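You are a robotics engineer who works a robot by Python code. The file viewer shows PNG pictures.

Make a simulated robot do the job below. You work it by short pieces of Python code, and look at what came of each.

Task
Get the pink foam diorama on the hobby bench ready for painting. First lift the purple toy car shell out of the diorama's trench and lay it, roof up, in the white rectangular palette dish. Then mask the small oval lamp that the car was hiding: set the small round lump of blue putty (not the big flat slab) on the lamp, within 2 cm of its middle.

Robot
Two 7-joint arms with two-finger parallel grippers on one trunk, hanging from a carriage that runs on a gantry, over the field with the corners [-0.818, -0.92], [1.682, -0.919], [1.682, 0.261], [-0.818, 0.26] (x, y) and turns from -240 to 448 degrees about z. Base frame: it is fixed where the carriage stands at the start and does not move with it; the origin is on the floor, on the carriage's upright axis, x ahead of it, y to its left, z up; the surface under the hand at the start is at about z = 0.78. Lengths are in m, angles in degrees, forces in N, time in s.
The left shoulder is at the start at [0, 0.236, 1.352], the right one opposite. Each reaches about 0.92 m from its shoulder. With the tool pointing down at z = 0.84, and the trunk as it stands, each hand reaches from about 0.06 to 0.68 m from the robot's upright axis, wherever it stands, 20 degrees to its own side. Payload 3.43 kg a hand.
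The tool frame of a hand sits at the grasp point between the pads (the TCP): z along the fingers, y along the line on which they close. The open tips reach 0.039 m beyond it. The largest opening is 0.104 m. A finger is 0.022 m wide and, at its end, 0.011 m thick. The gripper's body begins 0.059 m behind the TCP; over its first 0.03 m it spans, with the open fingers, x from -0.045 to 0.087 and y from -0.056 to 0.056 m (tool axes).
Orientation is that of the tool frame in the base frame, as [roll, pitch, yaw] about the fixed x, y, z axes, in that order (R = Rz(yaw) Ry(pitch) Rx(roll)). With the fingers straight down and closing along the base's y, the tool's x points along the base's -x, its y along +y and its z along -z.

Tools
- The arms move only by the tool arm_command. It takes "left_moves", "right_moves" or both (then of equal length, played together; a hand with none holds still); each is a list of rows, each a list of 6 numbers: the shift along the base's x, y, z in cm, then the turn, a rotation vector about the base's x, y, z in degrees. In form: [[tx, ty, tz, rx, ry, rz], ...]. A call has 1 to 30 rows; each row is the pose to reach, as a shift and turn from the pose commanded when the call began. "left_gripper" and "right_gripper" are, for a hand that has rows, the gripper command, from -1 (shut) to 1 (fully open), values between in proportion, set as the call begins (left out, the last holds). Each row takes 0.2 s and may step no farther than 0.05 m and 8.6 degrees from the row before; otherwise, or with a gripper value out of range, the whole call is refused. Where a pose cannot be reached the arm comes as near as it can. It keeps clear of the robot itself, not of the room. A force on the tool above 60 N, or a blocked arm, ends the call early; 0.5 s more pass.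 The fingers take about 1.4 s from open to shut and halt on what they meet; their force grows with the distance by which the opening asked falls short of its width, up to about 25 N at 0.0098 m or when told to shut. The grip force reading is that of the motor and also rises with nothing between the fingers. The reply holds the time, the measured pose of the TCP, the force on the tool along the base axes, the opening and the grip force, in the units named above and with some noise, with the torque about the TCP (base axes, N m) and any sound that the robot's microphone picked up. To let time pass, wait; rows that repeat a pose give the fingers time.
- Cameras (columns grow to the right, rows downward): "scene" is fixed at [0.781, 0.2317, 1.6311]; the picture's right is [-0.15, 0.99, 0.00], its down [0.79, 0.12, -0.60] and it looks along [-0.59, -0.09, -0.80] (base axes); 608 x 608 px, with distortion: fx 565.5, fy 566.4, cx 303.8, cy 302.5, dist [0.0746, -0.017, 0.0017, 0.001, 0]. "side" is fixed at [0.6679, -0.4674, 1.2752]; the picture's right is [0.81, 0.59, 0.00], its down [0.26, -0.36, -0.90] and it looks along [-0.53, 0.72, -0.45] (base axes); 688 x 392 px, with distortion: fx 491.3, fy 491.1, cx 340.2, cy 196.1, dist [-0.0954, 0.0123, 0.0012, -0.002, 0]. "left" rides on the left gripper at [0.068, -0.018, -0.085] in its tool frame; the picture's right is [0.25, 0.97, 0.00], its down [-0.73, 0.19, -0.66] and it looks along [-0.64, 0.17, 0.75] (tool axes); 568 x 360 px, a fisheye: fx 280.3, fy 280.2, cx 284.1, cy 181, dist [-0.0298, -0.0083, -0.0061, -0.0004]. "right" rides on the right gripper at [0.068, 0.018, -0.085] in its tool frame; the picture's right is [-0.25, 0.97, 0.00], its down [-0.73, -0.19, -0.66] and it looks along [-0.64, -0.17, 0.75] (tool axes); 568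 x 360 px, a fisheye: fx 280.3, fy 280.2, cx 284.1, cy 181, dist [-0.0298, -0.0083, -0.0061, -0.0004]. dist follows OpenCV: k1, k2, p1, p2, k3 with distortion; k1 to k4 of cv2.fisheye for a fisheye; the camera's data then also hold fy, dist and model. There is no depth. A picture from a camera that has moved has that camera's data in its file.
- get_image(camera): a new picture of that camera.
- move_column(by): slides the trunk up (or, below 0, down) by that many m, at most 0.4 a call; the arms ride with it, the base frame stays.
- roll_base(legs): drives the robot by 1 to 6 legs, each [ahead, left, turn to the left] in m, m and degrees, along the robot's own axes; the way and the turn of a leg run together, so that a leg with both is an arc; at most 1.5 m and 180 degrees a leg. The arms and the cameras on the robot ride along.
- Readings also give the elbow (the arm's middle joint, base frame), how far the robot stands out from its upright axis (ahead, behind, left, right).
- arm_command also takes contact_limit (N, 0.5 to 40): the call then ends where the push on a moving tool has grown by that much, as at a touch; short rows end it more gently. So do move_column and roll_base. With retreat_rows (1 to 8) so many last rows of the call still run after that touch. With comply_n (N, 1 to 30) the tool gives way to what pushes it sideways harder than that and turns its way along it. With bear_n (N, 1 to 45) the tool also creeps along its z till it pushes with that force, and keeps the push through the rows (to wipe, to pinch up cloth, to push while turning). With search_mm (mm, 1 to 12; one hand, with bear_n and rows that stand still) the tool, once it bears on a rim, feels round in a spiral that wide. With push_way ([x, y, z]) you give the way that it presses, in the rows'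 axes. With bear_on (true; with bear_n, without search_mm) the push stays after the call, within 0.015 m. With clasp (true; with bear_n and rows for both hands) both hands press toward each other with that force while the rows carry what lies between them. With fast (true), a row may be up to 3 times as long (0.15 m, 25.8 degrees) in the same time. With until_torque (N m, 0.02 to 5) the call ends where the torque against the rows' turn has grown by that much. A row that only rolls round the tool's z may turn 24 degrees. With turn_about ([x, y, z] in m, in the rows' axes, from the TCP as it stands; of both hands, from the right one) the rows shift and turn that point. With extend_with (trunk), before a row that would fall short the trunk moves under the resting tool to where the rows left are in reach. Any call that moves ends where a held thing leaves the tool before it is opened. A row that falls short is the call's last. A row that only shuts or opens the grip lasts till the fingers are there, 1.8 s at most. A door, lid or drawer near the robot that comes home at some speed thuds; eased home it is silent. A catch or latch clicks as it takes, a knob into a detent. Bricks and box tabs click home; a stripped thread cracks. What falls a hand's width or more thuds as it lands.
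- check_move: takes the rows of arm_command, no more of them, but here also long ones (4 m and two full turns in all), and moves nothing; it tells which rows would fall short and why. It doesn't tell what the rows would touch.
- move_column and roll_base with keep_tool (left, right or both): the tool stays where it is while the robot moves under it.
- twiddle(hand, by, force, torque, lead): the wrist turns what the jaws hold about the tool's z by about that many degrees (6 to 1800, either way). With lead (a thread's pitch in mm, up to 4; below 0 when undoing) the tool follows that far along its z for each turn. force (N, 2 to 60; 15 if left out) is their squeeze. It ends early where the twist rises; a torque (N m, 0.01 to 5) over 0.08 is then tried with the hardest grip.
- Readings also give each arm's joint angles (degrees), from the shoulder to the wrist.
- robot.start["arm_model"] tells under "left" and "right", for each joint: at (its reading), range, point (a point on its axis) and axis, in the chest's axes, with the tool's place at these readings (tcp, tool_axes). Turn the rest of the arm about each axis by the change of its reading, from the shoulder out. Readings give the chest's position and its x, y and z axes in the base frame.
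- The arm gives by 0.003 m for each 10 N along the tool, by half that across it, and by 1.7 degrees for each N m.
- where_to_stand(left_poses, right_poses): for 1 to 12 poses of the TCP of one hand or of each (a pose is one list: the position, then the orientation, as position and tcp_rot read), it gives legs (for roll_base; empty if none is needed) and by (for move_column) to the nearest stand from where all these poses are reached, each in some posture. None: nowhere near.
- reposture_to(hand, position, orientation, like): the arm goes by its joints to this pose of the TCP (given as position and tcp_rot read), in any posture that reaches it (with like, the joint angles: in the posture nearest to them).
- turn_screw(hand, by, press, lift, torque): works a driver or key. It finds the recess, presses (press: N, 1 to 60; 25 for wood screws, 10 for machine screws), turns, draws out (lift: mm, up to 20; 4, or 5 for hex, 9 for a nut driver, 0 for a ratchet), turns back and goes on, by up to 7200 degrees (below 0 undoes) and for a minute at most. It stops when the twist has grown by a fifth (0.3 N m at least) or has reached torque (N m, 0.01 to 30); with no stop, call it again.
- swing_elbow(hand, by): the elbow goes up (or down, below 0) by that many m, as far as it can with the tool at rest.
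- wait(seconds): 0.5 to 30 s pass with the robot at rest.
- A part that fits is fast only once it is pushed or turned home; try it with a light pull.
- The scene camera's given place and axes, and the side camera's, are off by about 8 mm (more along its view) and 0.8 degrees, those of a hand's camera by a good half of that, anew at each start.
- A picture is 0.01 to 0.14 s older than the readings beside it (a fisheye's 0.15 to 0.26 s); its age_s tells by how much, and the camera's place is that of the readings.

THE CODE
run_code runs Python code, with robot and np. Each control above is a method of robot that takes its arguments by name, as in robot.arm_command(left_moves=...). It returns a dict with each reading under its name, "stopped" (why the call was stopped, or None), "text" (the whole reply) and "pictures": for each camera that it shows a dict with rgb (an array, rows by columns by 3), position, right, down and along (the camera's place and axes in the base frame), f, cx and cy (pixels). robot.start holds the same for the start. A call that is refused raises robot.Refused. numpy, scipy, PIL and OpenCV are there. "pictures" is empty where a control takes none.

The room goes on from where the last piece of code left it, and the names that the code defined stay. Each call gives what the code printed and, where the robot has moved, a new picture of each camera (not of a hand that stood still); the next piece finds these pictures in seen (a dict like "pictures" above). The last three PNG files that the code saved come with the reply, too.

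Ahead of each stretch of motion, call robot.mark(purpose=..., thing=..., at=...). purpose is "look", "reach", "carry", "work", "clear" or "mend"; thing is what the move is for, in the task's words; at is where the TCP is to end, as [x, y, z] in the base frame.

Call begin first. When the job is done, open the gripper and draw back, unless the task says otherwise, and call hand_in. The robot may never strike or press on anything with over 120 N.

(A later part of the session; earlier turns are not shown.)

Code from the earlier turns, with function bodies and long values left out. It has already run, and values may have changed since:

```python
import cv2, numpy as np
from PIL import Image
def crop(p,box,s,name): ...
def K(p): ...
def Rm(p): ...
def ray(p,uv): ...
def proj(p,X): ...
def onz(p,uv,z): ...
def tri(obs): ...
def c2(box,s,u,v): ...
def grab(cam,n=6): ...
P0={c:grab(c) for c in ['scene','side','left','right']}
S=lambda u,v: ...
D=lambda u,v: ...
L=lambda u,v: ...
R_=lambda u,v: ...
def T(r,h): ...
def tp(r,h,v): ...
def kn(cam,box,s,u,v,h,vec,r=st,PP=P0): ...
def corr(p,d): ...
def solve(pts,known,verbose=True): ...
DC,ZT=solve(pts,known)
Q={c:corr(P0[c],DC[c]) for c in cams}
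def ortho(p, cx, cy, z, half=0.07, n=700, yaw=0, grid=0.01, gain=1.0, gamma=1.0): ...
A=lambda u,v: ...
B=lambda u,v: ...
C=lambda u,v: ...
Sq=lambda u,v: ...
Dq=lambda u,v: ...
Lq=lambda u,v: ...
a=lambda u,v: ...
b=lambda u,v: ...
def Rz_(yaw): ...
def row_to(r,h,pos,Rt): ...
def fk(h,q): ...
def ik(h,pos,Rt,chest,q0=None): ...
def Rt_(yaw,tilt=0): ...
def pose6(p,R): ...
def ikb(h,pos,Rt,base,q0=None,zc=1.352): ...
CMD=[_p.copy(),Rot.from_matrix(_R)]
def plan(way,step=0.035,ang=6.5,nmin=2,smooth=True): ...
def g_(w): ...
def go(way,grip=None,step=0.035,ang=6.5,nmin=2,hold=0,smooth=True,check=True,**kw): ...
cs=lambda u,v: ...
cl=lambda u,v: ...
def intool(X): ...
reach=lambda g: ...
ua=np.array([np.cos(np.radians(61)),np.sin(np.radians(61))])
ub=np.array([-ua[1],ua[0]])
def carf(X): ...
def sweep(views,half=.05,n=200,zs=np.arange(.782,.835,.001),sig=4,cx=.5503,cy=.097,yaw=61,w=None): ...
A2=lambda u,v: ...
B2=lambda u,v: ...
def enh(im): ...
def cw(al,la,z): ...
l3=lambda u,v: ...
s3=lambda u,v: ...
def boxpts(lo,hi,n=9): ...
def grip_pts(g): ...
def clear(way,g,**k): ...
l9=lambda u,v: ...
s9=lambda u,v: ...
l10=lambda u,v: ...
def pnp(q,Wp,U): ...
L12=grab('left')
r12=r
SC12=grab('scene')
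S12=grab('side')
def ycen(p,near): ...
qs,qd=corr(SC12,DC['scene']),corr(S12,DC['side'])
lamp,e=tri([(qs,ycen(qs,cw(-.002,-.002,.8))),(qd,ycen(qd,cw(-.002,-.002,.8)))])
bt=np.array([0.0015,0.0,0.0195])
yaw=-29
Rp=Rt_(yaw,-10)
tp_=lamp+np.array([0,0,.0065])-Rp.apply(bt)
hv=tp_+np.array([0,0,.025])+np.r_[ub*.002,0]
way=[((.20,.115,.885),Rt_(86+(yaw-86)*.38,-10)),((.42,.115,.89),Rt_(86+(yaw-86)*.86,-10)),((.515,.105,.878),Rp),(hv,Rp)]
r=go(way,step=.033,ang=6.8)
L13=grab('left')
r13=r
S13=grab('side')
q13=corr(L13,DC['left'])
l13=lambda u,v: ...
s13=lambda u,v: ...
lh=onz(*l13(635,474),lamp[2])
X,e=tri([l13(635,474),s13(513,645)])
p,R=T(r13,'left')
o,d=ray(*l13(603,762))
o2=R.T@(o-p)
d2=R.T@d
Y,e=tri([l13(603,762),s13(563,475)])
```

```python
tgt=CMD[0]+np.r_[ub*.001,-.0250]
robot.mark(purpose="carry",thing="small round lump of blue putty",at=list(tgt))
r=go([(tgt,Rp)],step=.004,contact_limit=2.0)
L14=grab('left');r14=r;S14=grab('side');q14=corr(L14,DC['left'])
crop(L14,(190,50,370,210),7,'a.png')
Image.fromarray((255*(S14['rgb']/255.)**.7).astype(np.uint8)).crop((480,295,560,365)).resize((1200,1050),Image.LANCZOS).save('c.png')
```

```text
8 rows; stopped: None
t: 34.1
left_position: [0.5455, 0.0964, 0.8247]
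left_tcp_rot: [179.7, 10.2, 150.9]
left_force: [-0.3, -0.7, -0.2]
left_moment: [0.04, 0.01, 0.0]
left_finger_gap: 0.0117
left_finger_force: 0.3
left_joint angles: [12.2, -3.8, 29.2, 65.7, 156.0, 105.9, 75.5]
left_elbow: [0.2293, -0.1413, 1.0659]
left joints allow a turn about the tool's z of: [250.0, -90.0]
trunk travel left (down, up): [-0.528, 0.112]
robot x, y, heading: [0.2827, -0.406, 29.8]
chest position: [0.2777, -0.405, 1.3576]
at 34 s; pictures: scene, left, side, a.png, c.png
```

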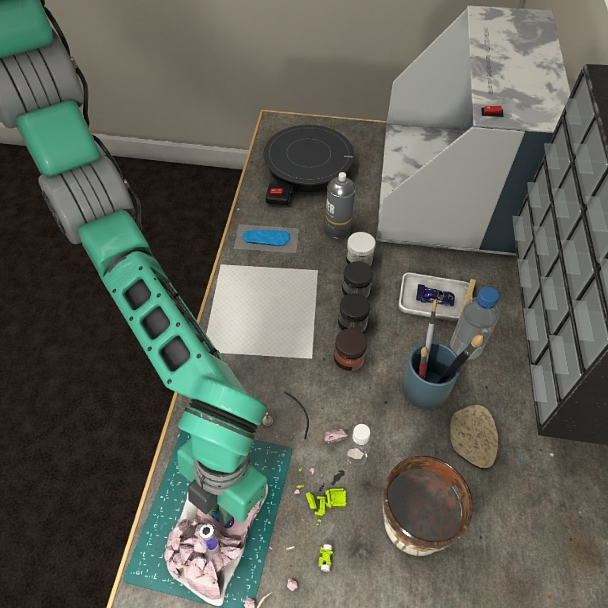

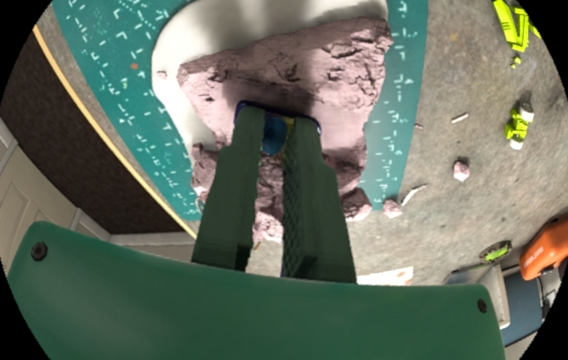

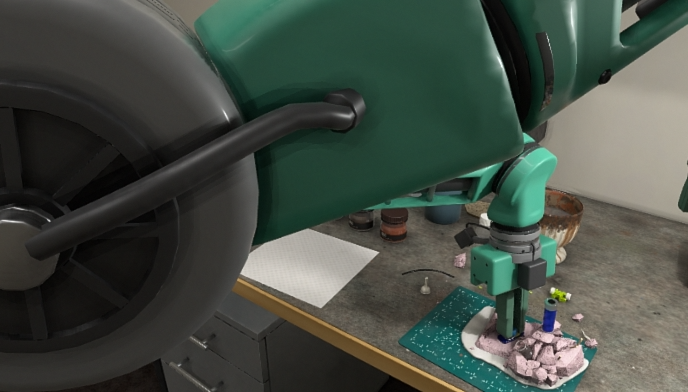

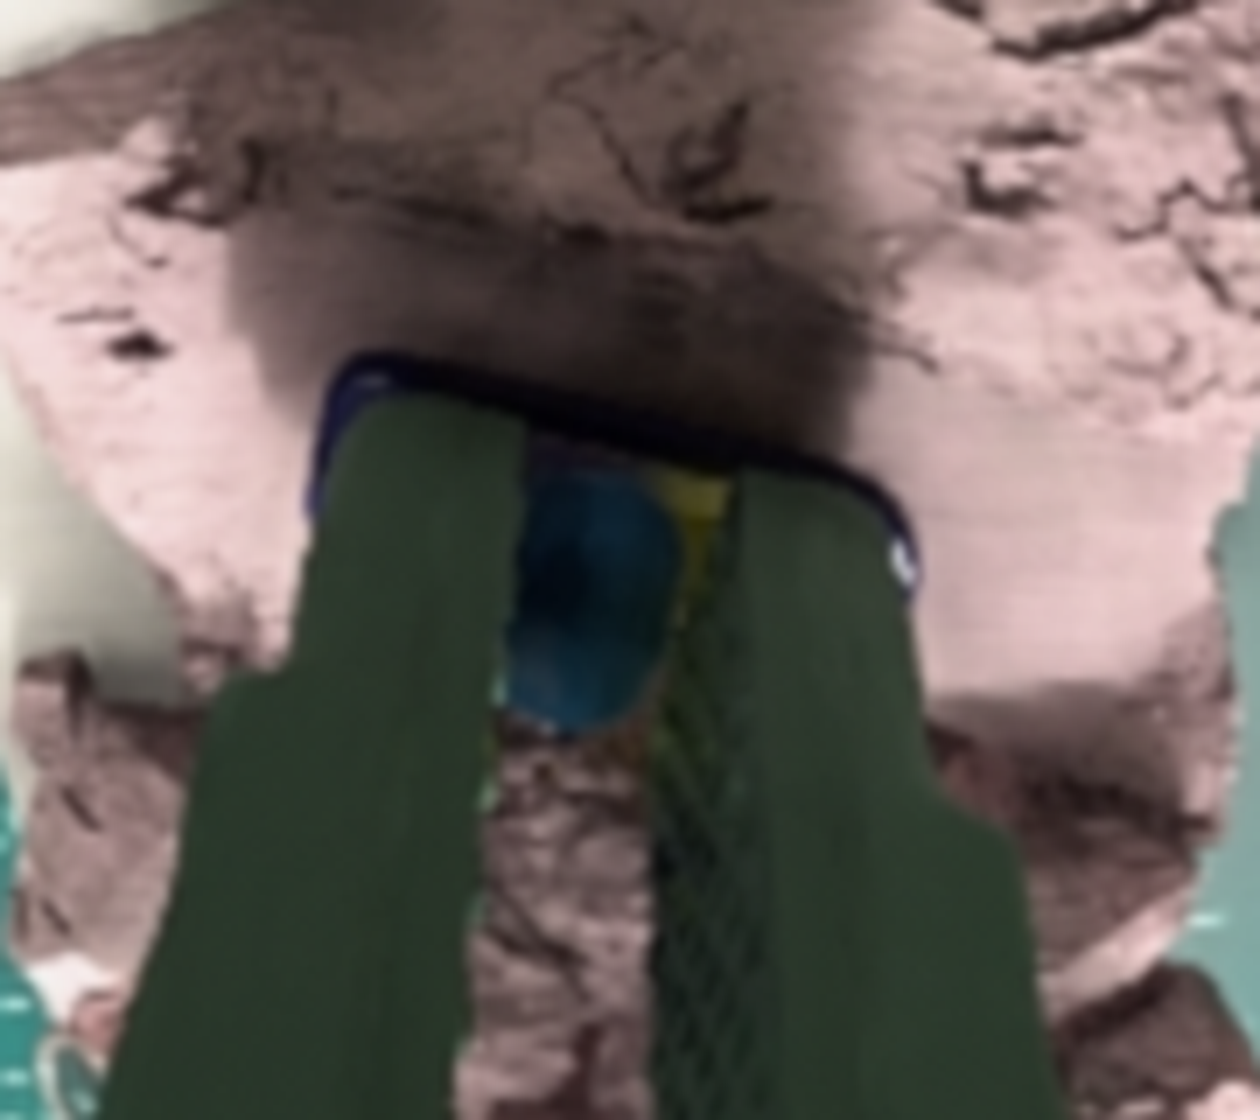

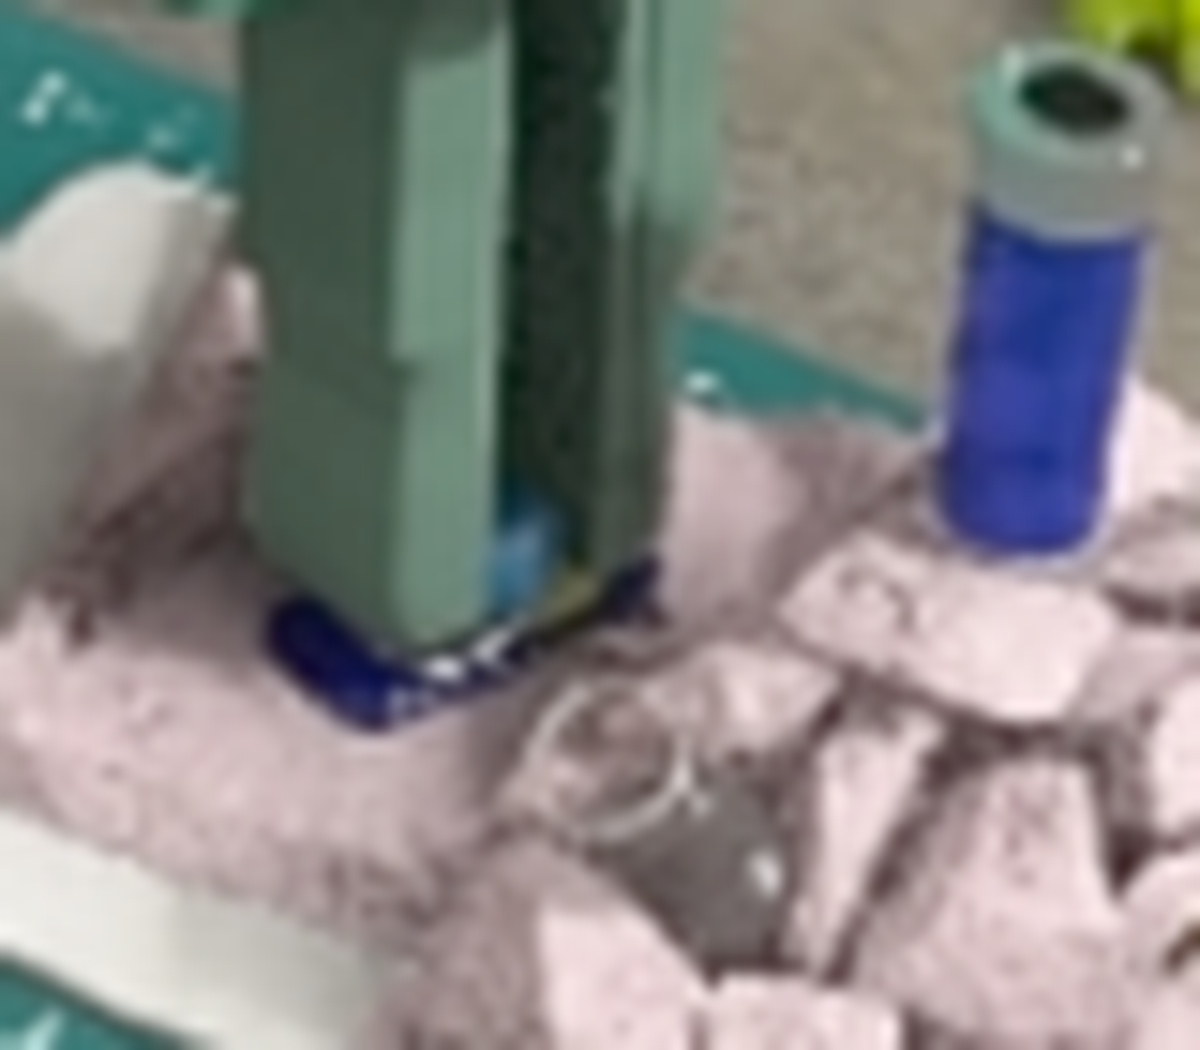

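```python
robot.mark(purpose="clear",thing="small round lump of blue putty",at=list(CMD[0]+np.r_[ub*.008,.05]))
r=go([(CMD[0]+np.array([0,0,.001]),Rp)],grip=g_(0.023),nmin=1,hold=3,smooth=False,check=False)
L15=grab('left');crop(L15,(190,50,370,210),7,'a.png')
S15=grab('side');Image.fromarray((255*(S15['rgb']/255.)**.7).astype(np.uint8)).crop((480,295,560,365)).resize((1200,1050),Image.LANCZOS).save('c.png')
```

```text
4 rows; stopped: None
t: 34.9
left_position: [0.5457, 0.0955, 0.8251]
left_tcp_rot: [179.7, 10.2, 150.9]
left_force: [0.8, 0.9, -0.3]
left_mean force: [-0.21, 0.06, -0.16]
left_moment: [0.01, 0.01, 0.0]
left_finger_gap: 0.0228
left_finger_force: 0.1
left_joint angles: [12.2, -3.9, 29.3, 65.8, 155.9, 106.1, 75.4]
left_elbow: [0.2293, -0.1413, 1.0659]
left joints allow a turn about the tool's z of: [250.0, -90.0]
trunk travel left (down, up): [-0.528, 0.112]
robot x, y, heading: [0.2827, -0.406, 29.8]
chest position: [0.2777, -0.405, 1.3576]
at 35 s; pictures: scene, left, side, a.png, c.png
```

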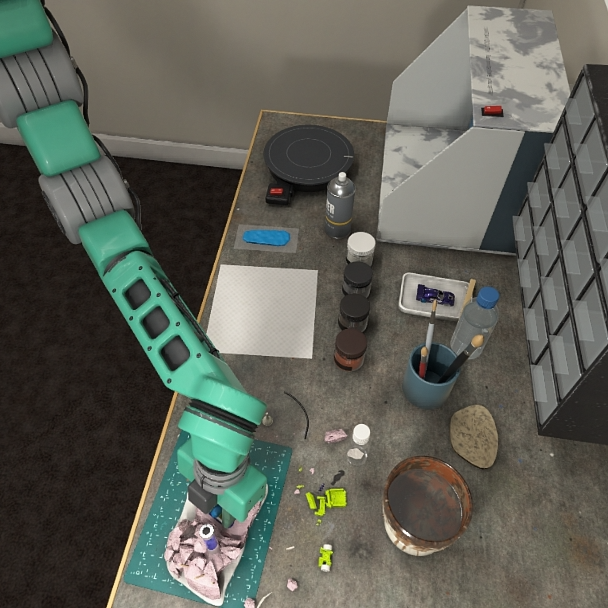

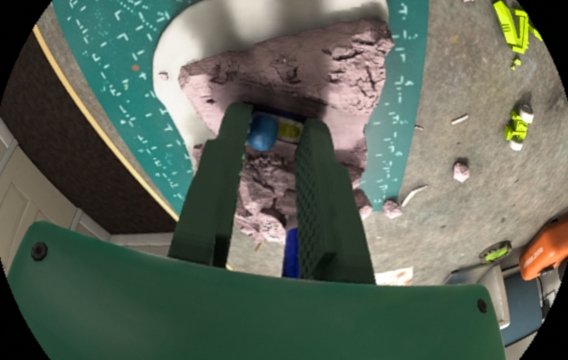

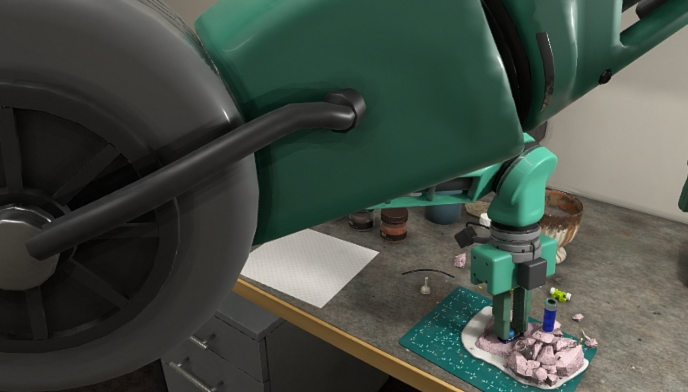

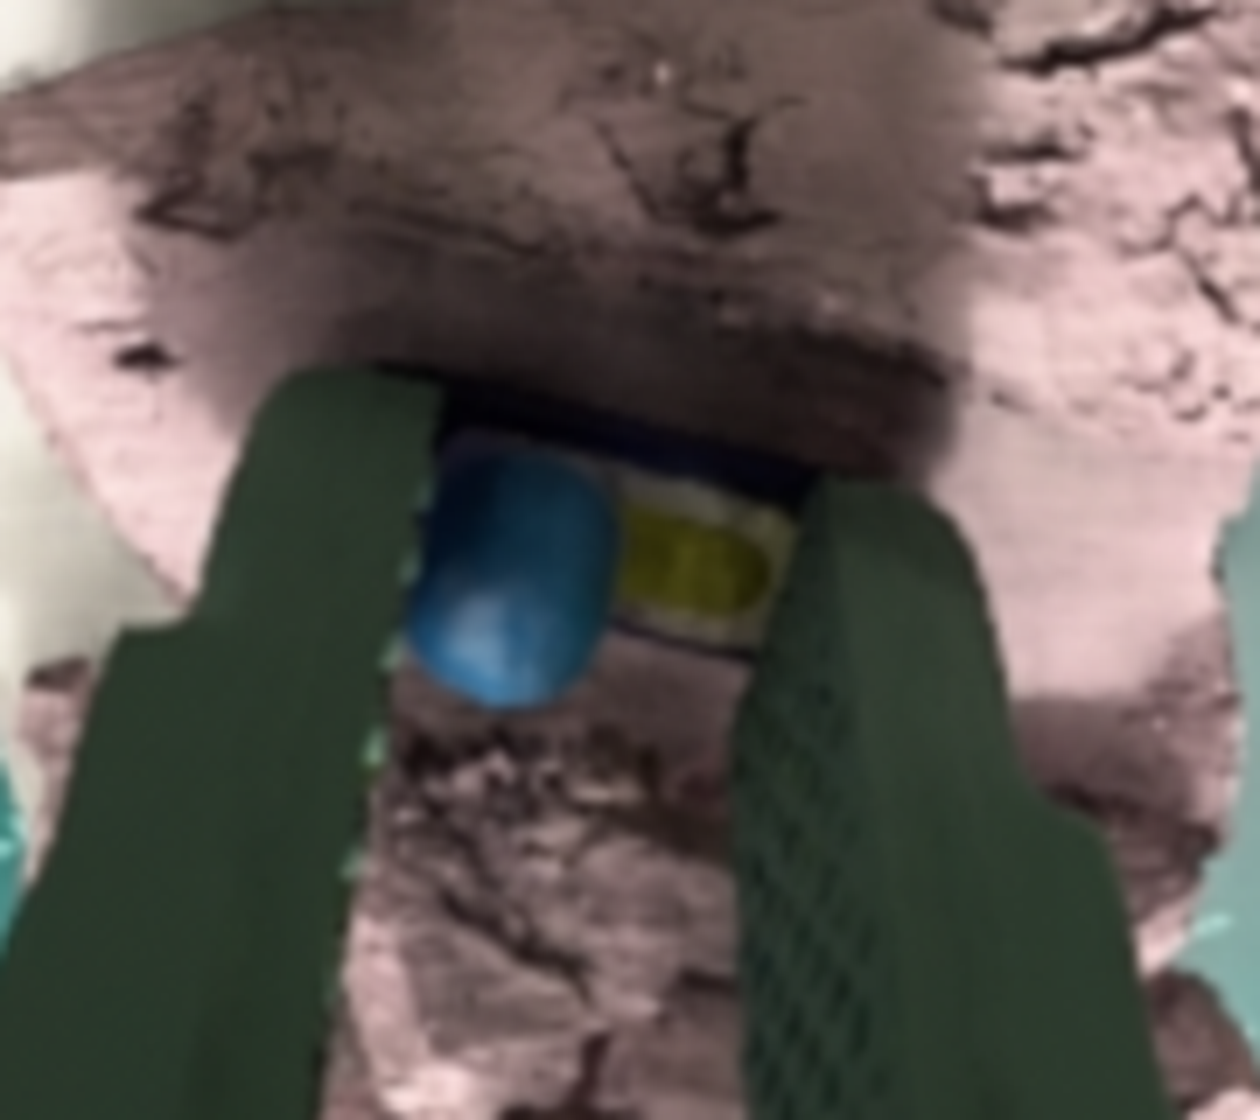

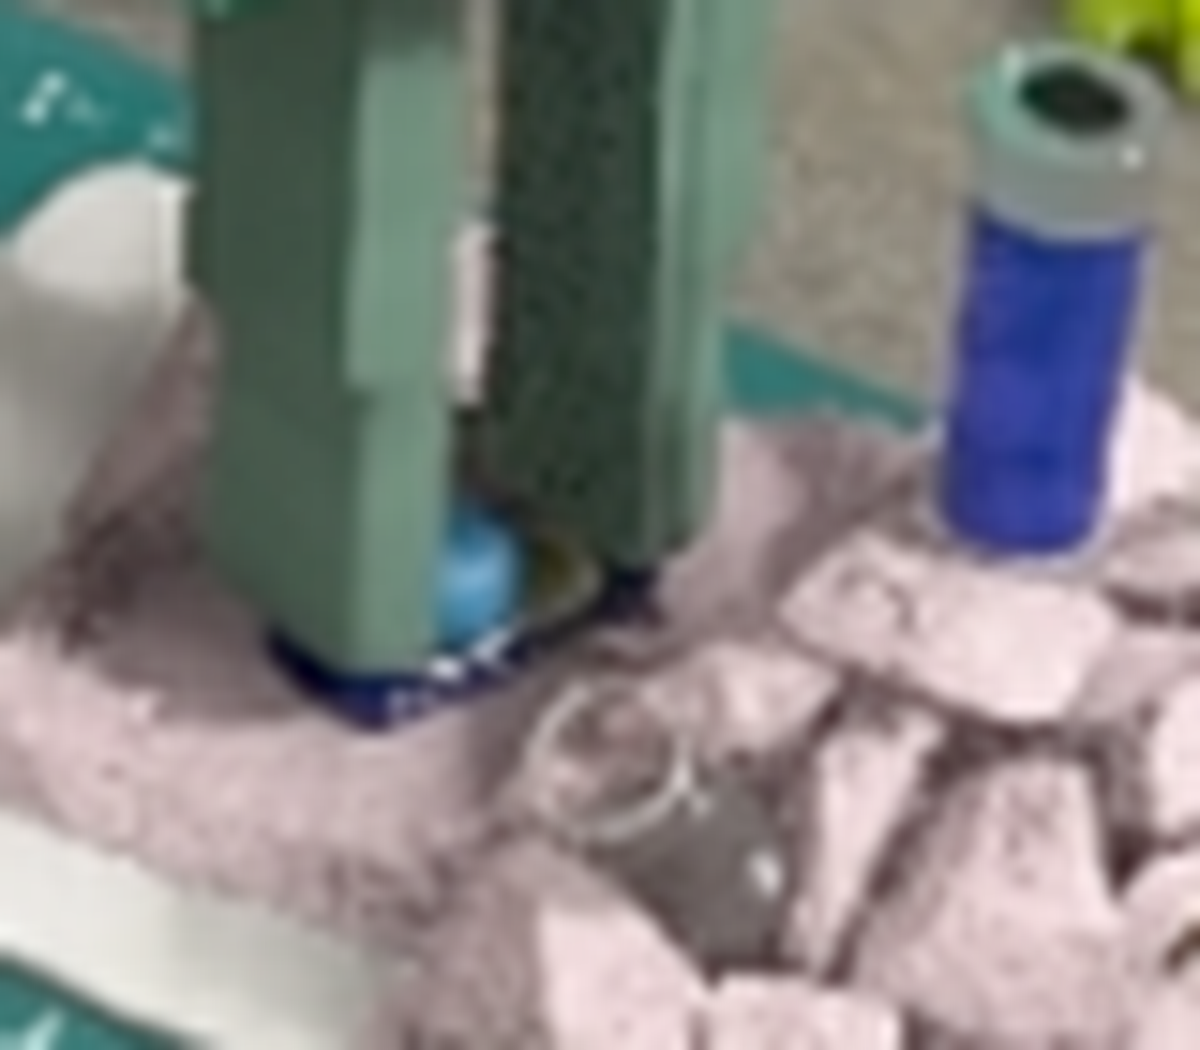

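```python
r=go([(CMD[0]+np.r_[ua*.001+ub*.001,.015],Rp)],step=.004)
L16=grab('left');crop(L16,(190,40,370,200),7,'a.png');r16=r
S16=grab('side');Image.fromarray((255*(S16['rgb']/255.)**.7).astype(np.uint8)).crop((480,295,560,365)).resize((1200,1050),Image.LANCZOS).save('c.png')
```

```text
5 rows; stopped: None
t: 36.3
left_position: [0.5462, 0.0974, 0.8414]
left_tcp_rot: [179.7, 10.3, 150.9]
left_force: [0.3, -0.6, -0.5]
left_moment: [-0.02, 0.0, -0.01]
left_finger_gap: 0.0228
left_finger_force: 0.1
left_joint angles: [12.4, -4.5, 30.8, 67.0, 154.4, 109.0, 74.1]
left_elbow: [0.2303, -0.1398, 1.0673]
left joints allow a turn about the tool's z of: [250.0, -100.0]
trunk travel left (down, up): [-0.528, 0.112]
robot x, y, heading: [0.2827, -0.406, 29.8]
chest position: [0.2777, -0.405, 1.3576]
at 36 s; pictures: scene, left, side, a.png, c.png
```

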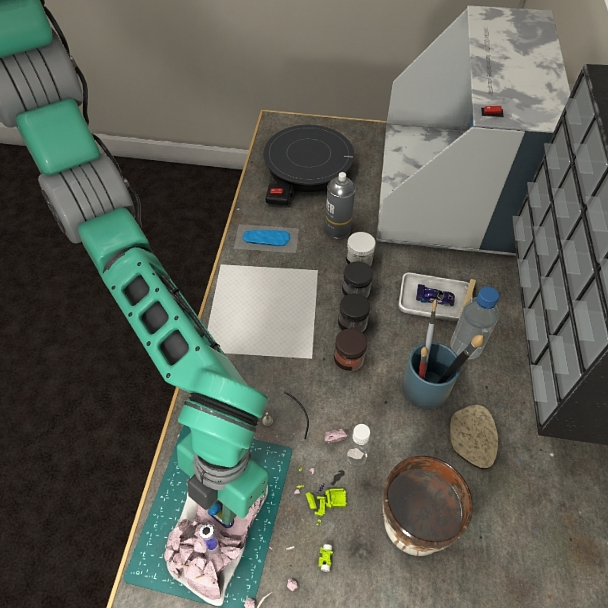

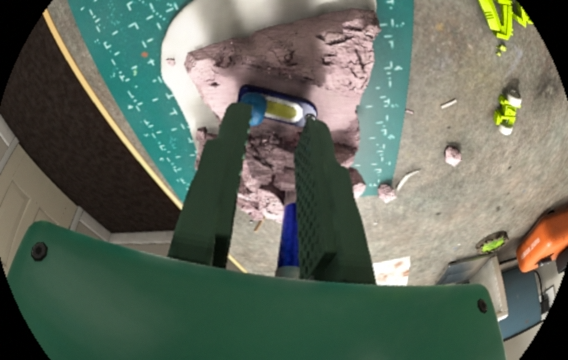

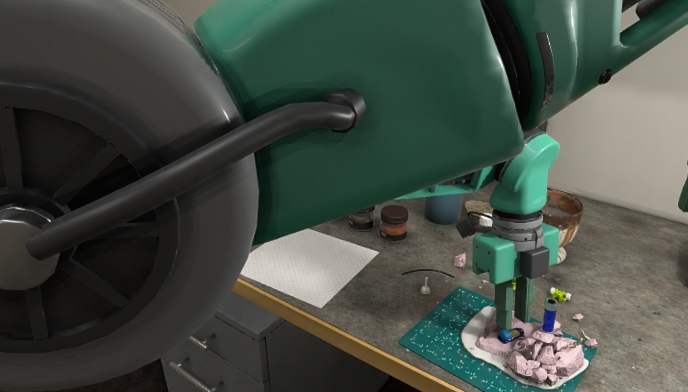

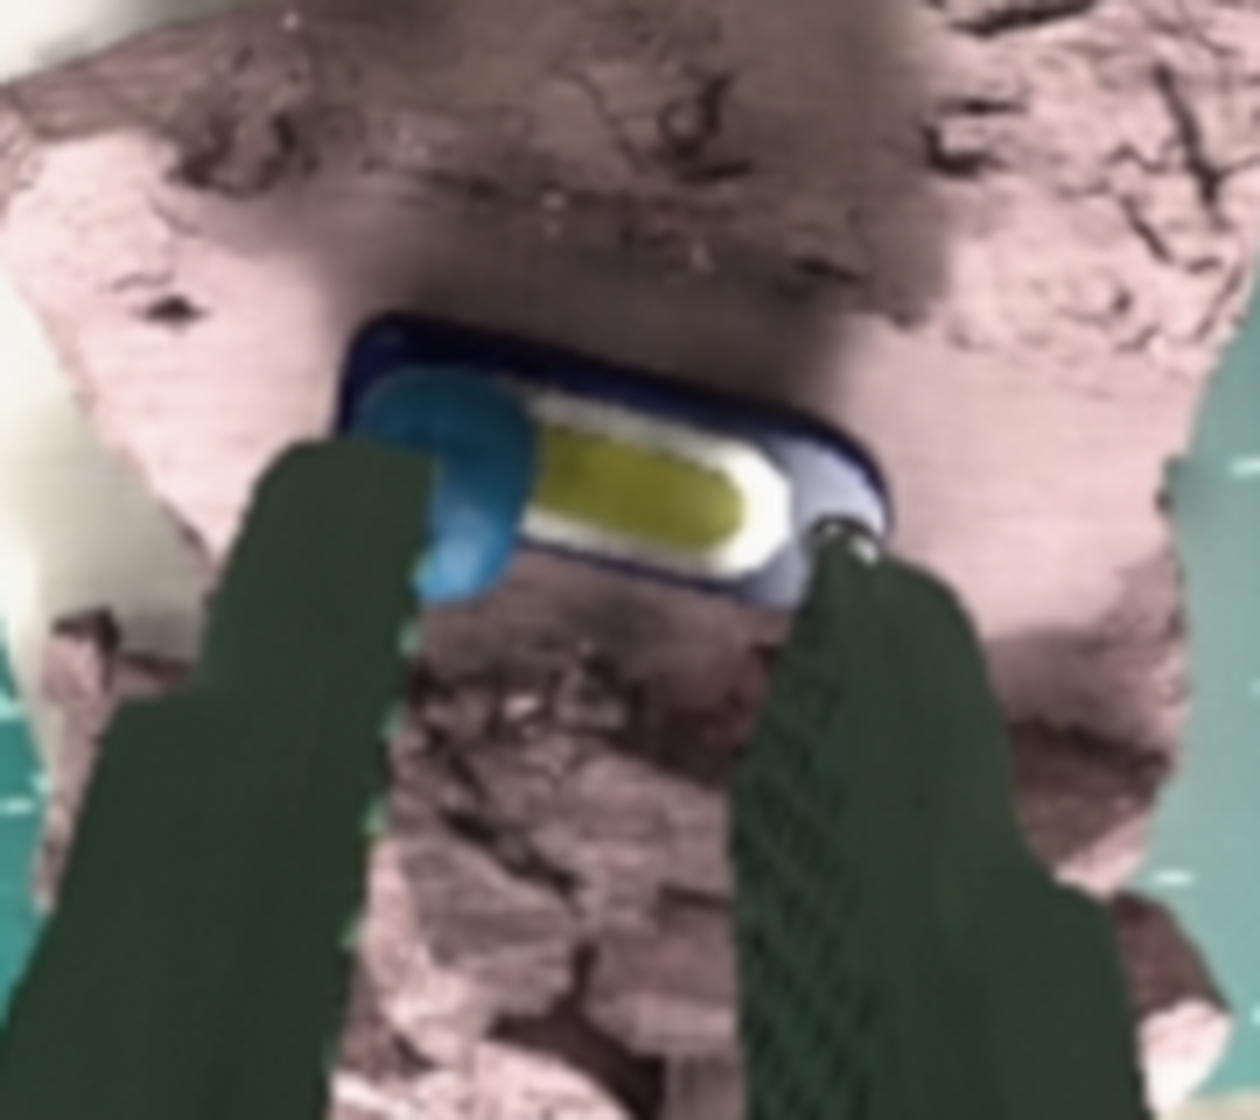

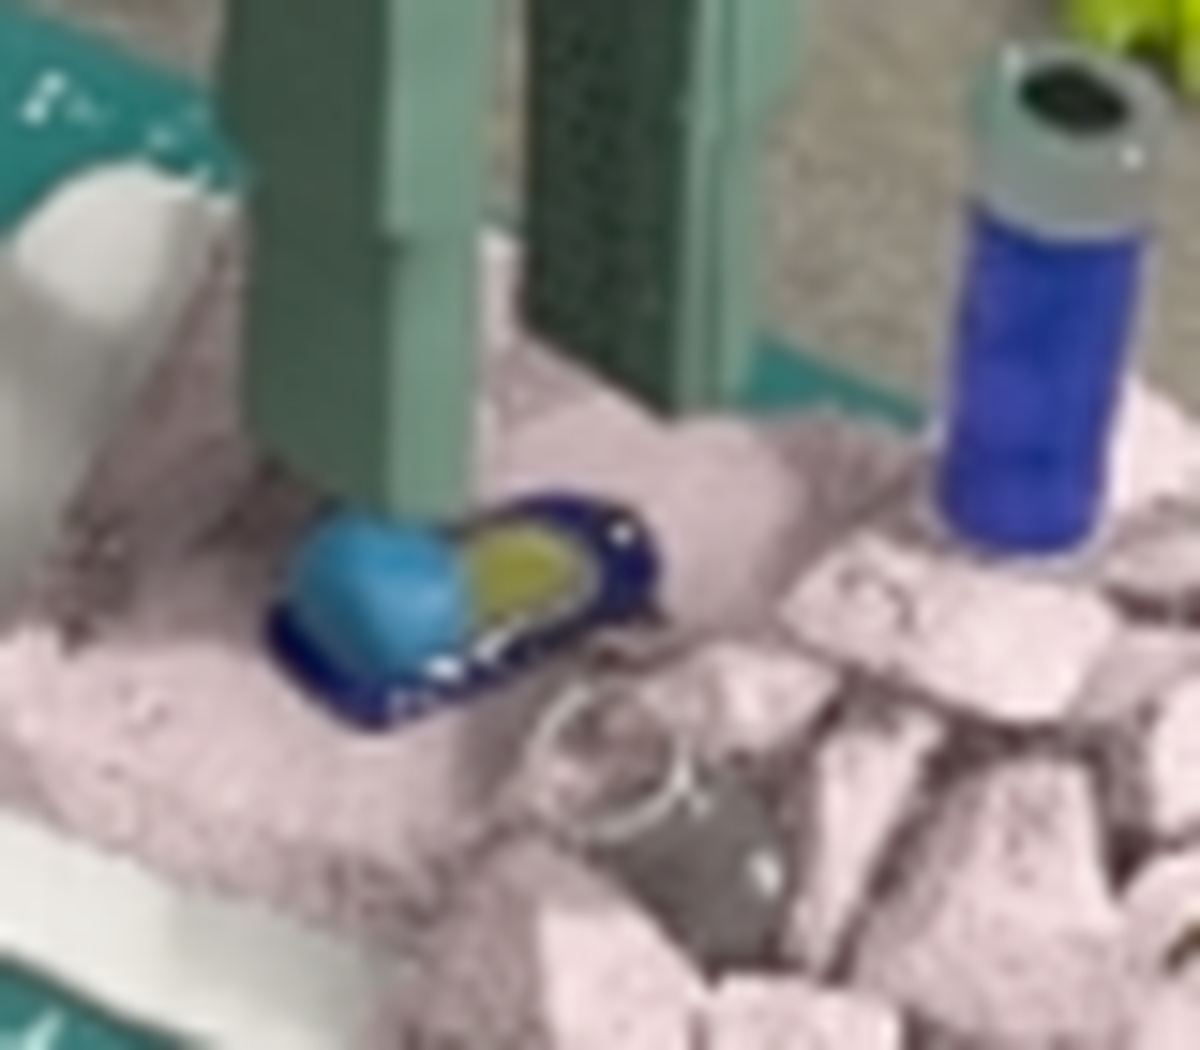

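```python
import time
def bcen(p,near,rad=9):
    u=proj(p,near)[0];im=p['rgb'].astype(float);yy,xx=np.mgrid[:im.shape[0],:im.shape[1]]
    m=(im[...,2]-im[...,0]>25)&(im[...,1]-im[...,0]>18)&(im[...,2]>im[...,1])&(np.hypot(xx-u[0],yy-u[1])<rad)
    return np.array([xx[m].mean(),yy[m].mean()]),m.sum()
g0=cw(-.014,-.002,.804)
for i in range(3):
    a=robot.get_image(camera='side');b=robot.get_image(camera='left')
    print(a['text'][:60].replace('\n',' '),bcen(corr(a['pictures']['side'],DC['side']),g0),bcen(corr(b['pictures']['left'],DC['left']),g0,22));time.sleep(.7)
print('first',bcen(corr(S16,DC['side']),g0))
q16=corr(L16,DC['left']);l16=lambda u,v:(q16,c2((190,40),7,u,v)); s16=lambda u,v:(Q['side'],c2((480,295),15,u,v))
X,e=tri([l16(445,485),s16(380,597)]);print('lump',carf(X),e)
for nm,ob in [('lens front end',[l16(745,508),s16(575,558)]),('dome',[l16(845,545),s16(620,540)]),('rear corner+',[l16(385,335),s16(275,615)])]:
    Y,e=tri(ob);print(nm,carf(Y),e)
SC16=grab('scene');crop(SC16,(190,480,260,550),14,'a.png')
Image.fromarray(np.hstack([ortho(p,.5503,.097,.803,n=640,half=.035,yaw=61,gamma=.7,grid=.005) for p in [corr(SC16,DC['scene']),corr(S16,DC['side']),q16]])).save('b.png')
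```

```text
taken (array([505.2277, 333.8614]), np.int64(101)) (array([255.1978, 108.0944]), np.int64(445))
taken (array([505.1863, 333.8922]), np.int64(102)) (array([255.1935, 107.8258]), np.int64(465))
taken (array([505.2277, 333.8614]), np.int64(101)) (array([255.1603, 108.1016]), np.int64(443))
first (array([505.2277, 333.8614]), np.int64(101))
lump [-0.0134 -0.0011  0.801 ] [array([-0.8, -0.8]), array([ 0.4, -0.1])]
lens front end [ 0.0096 -0.0016  0.7967] [array([1. , 1.1]), array([-0.5,  0.2])]
dome [ 0.0165 -0.0018  0.7969] [array([-0.5, -0.6]), array([ 0.3, -0.1])]
rear corner+ [-0.0194  0.0062  0.7951] [array([-0., -0.]), array([ 0., -0.])]
at 36 s; pictures: a.png, b.png
```

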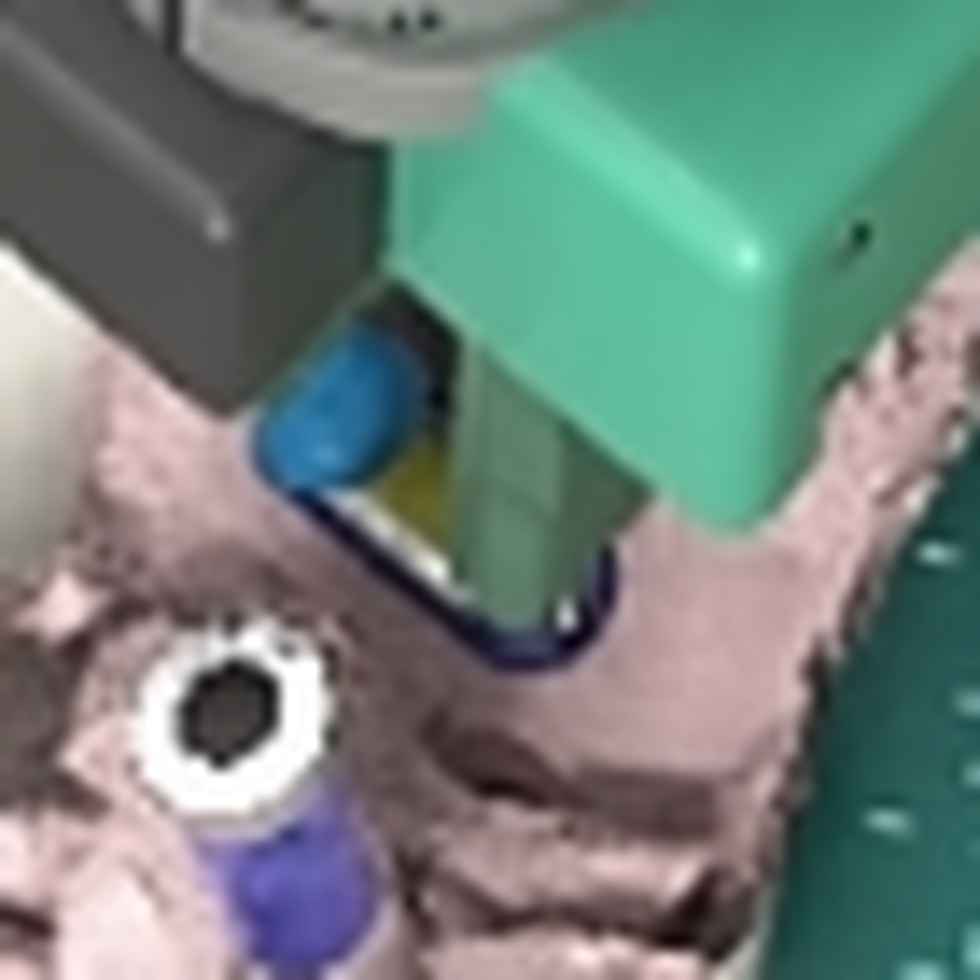

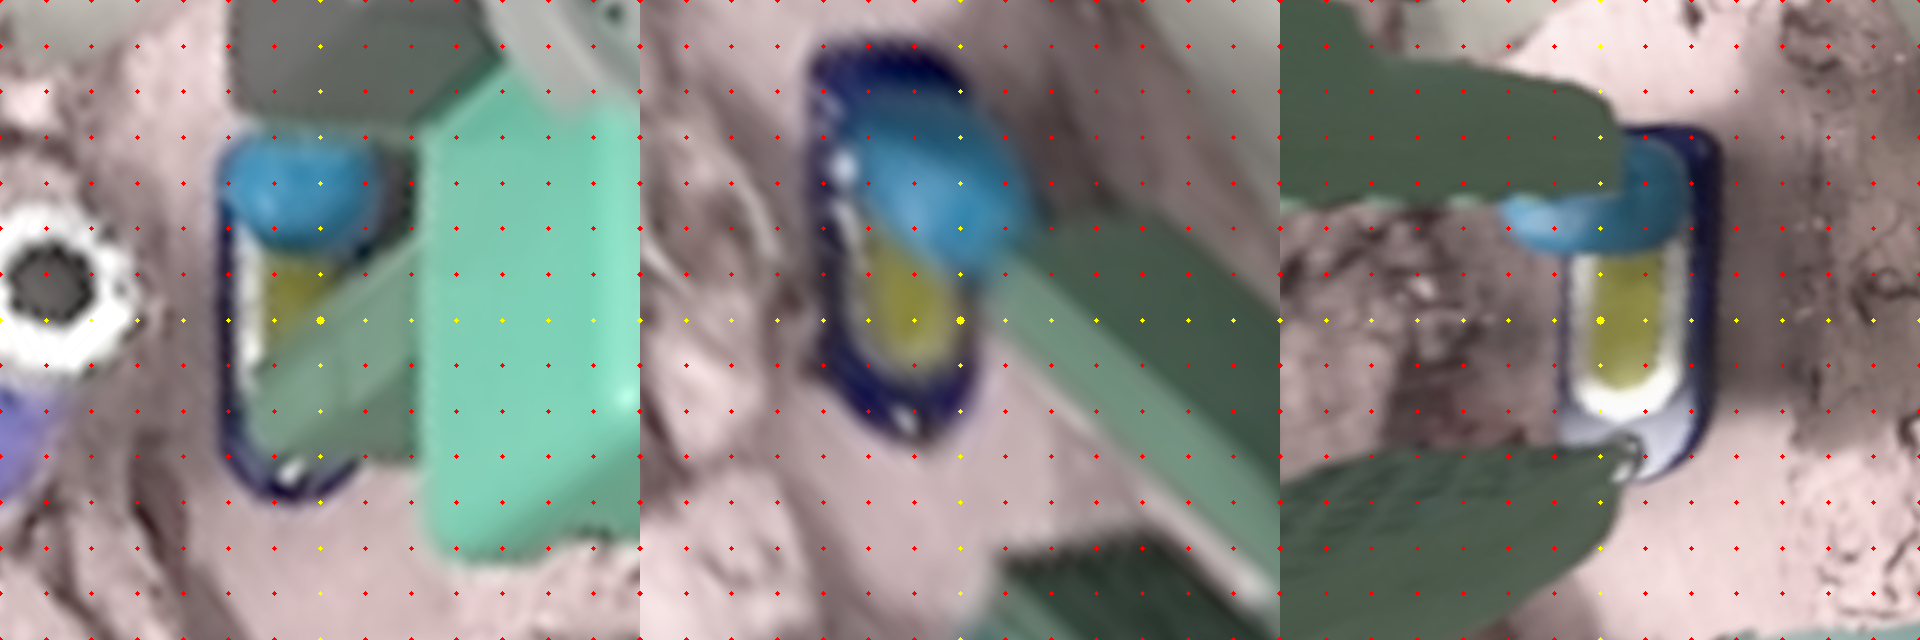

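```python
end=np.array([.485,.10,.965])
robot.mark(purpose="clear",thing="small round lump of blue putty",at=list(end))
way=[(CMD[0]+np.r_[ub*.006,.045],Rp),(end,Rt_(-29,-5))]
print({k:float(v) for k,v in clear(way,.104).items()})
r=go(way,grip=1,step=.022)
L17=grab('left');S17=grab('side');SC17=grab('scene');q17=corr(L17,DC['left']);qs,qd=corr(SC17,DC['scene']),corr(S17,DC['side'])
X,e=tri([(qs,bcen(qs,g0)[0]),(qd,bcen(qd,g0)[0]),(q17,bcen(q17,g0,16)[0])]);print('lump',carf(X),e,'from lens middle',np.linalg.norm((X-lamp)[:2]),'from lamp middle',np.linalg.norm(X[:2]-cw(-.001,-.002,0)[:2]))
u=proj(q17,g0)[0].astype(int);crop(L17,(u[0]-60,u[1]-50,u[0]+70,u[1]+50),8,'a.png')
crop(SC17,(190,480,260,550),12,'b.png')
d=np.abs(SC17['rgb'].astype(int)-P0['scene']['rgb']).max(2);Image.fromarray(np.clip(d*3,0,255).astype(np.uint8)).resize((1216,1216)).save('c.png')
```

```text
{'can': 0.422, 'nozzle': 0.437, 'brush': 0.256, 'vial': 0.114, 'tube': 0.021, 'neck': 0.022, 'jar0': 0.388, 'jar1': 0.329, 'jar2': 0.267, 'jar3': 0.205}
8 rows; stopped: None
t: 38.2
left_position: [0.4844, 0.1006, 0.9659]
left_tcp_rot: [179.7, 5.3, 151.1]
left_force: [0.4, -0.7, 0.0]
left_moment: [0.0, 0.0, 0.0]
left_finger_gap: 0.1041
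left_finger_force: 0.1
left_joint angles: [15.8, -17.6, 48.9, 78.8, 132.3, 138.7, 54.4]
left_elbow: [0.2082, -0.1505, 1.0859]
left joints allow a turn about the tool's z of: [240.0, -120.0]
trunk travel left (down, up): [-0.528, 0.112]
robot x, y, heading: [0.2827, -0.406, 29.8]
chest position: [0.2777, -0.405, 1.3576]
lump [-0.0141 -0.0013  0.8016] [array([ 0.9, -0.1]), array([-0.2,  0.2]), array([-0.9,  0.8])] from lens middle 0.010835233418082355 from lamp middle 0.013119163557854746
at 38 s; pictures: scene, left, side, a.png, b.png, c.png
```

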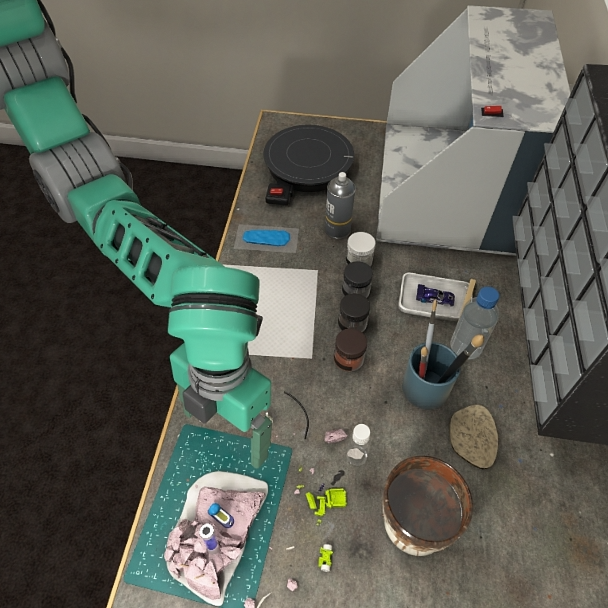

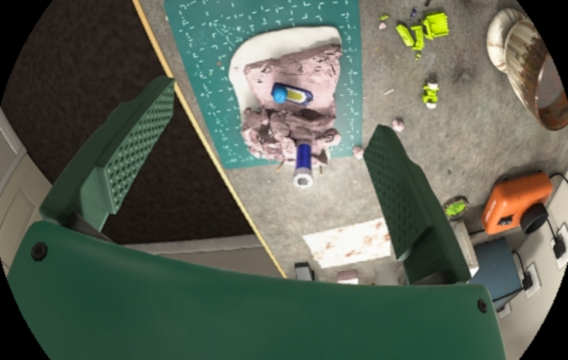

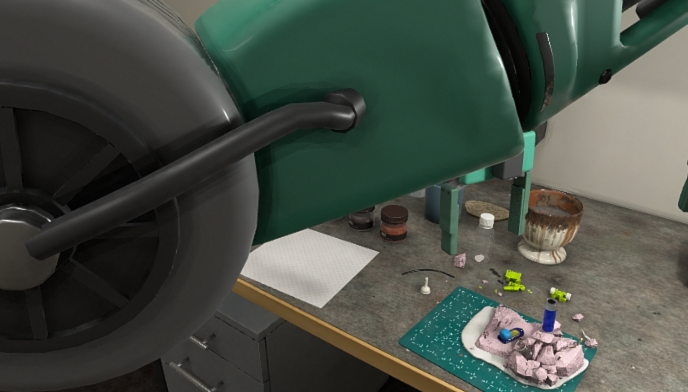

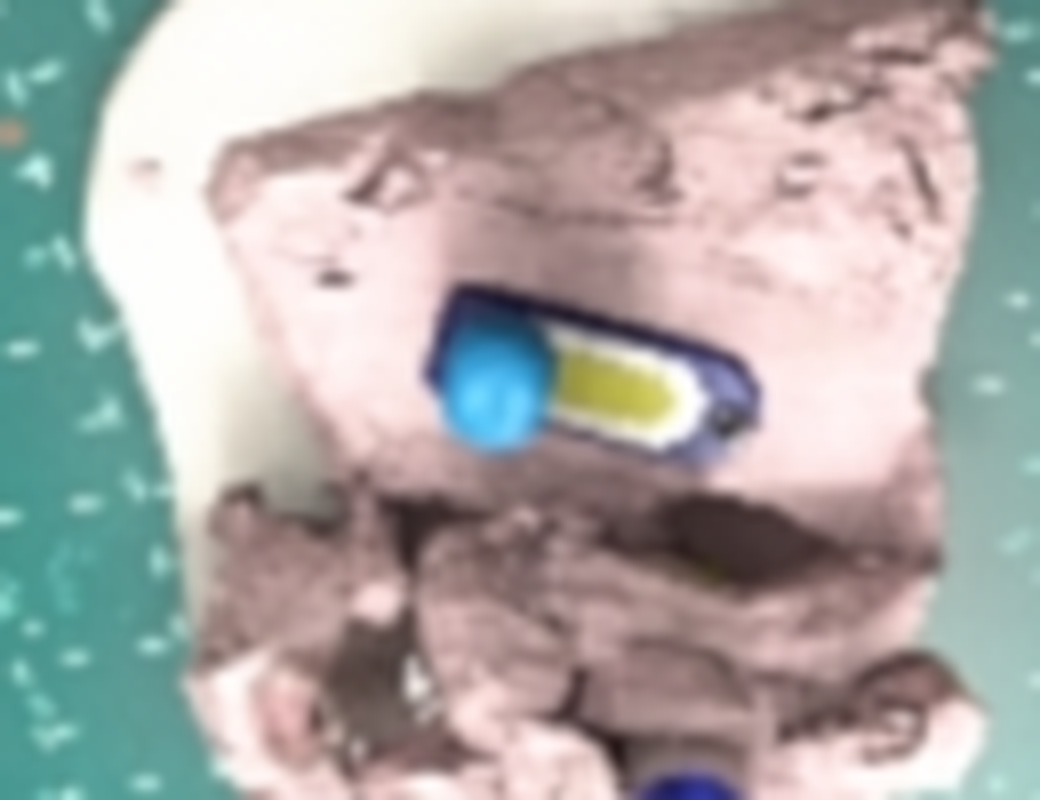

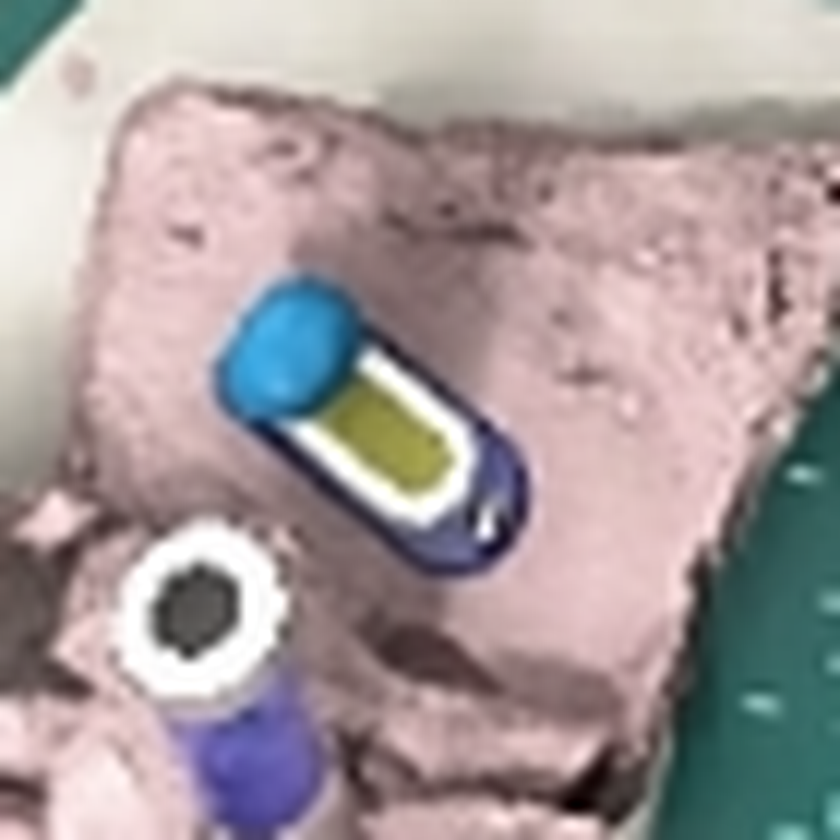

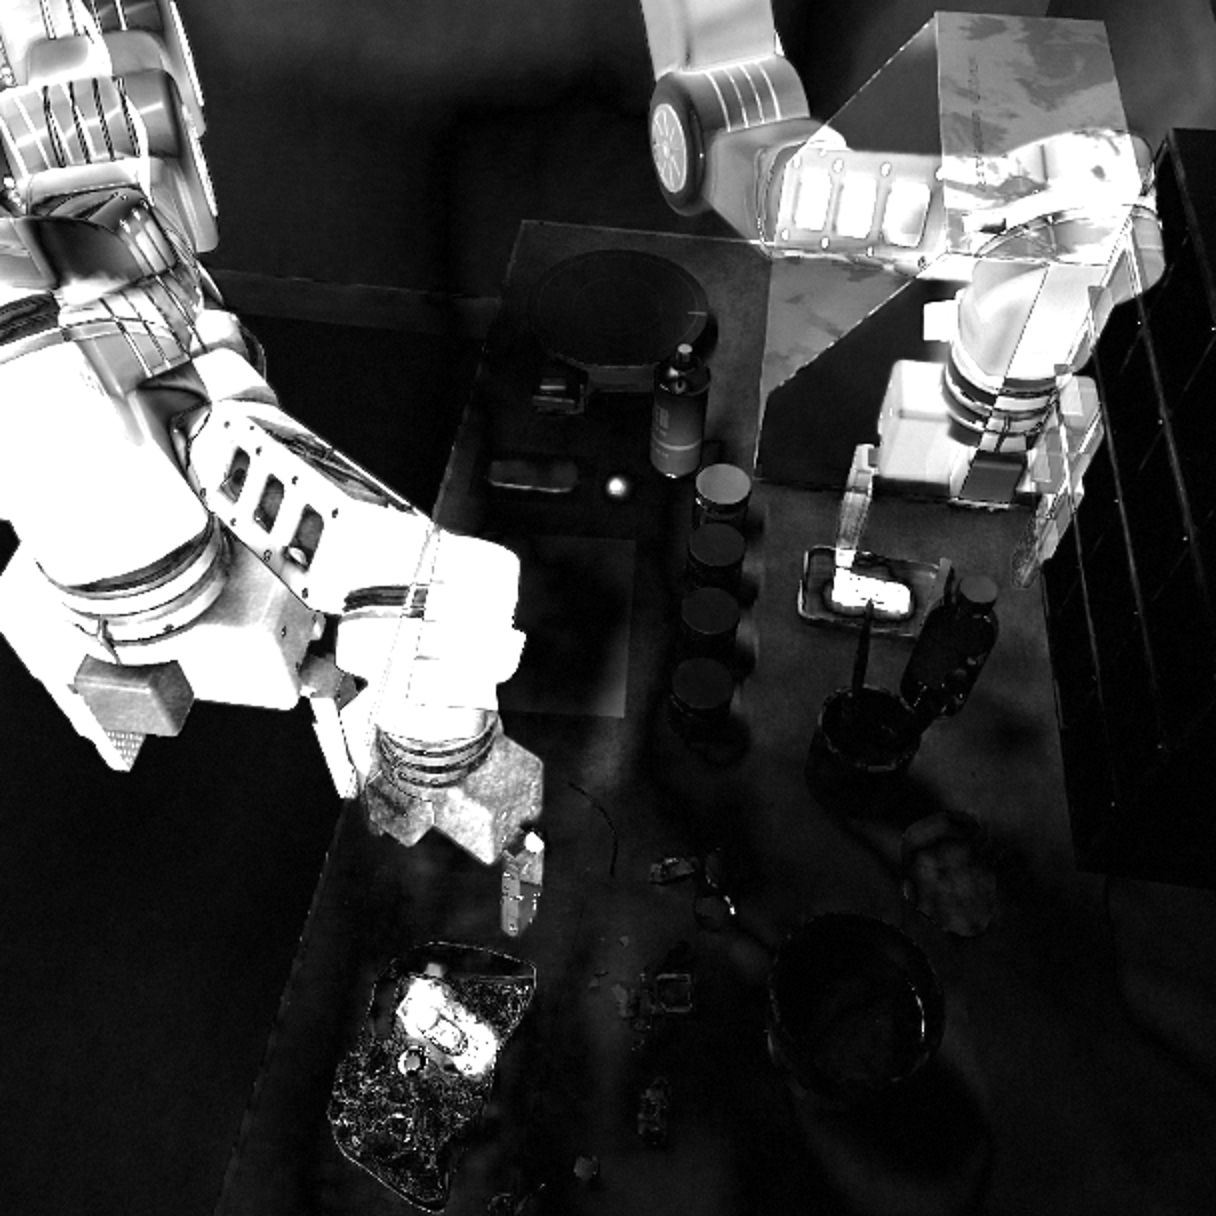

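```python
print('side, before and after drawing back',bcen(corr(S16,DC['side']),g0),bcen(qd,g0))
def shift(a,b,box):
    x0,y0,x1,y1=box;A_=cv2.cvtColor(a['rgb'][y0:y1,x0:x1],cv2.COLOR_RGB2GRAY).astype('f4');B_=cv2.cvtColor(b['rgb'][y0:y1,x0:x1],cv2.COLOR_RGB2GRAY).astype('f4')
    return cv2.findTransformECC(A_,B_,np.eye(2,3,dtype='f4'),cv2.MOTION_TRANSLATION)[1][:,2]
print('diorama shift px',shift(P0['scene'],SC17,(162,548,245,606)),shift(P0['side'],S17,(505,345,590,390)))
W=Image.new('RGB',(1440,600))
W.paste(Image.fromarray(S16['rgb']).crop((490,318,530,352)).resize((720,600),Image.LANCZOS),(0,0));W.paste(Image.fromarray(S17['rgb']).crop((490,318,530,352)).resize((720,600),Image.LANCZOS),(720,0));W.save('a.png')
crop(SC17,(380,250,520,340),7,'b.png')
```

```text
side, before and after drawing back (array([505.2277, 333.8614]), np.int64(101)) (array([505.1321, 333.9717]), np.int64(106))
diorama shift px [ 0.1143 -0.3138] [-0.18   -0.1807]
at 38 s; pictures: a.png, b.png
```

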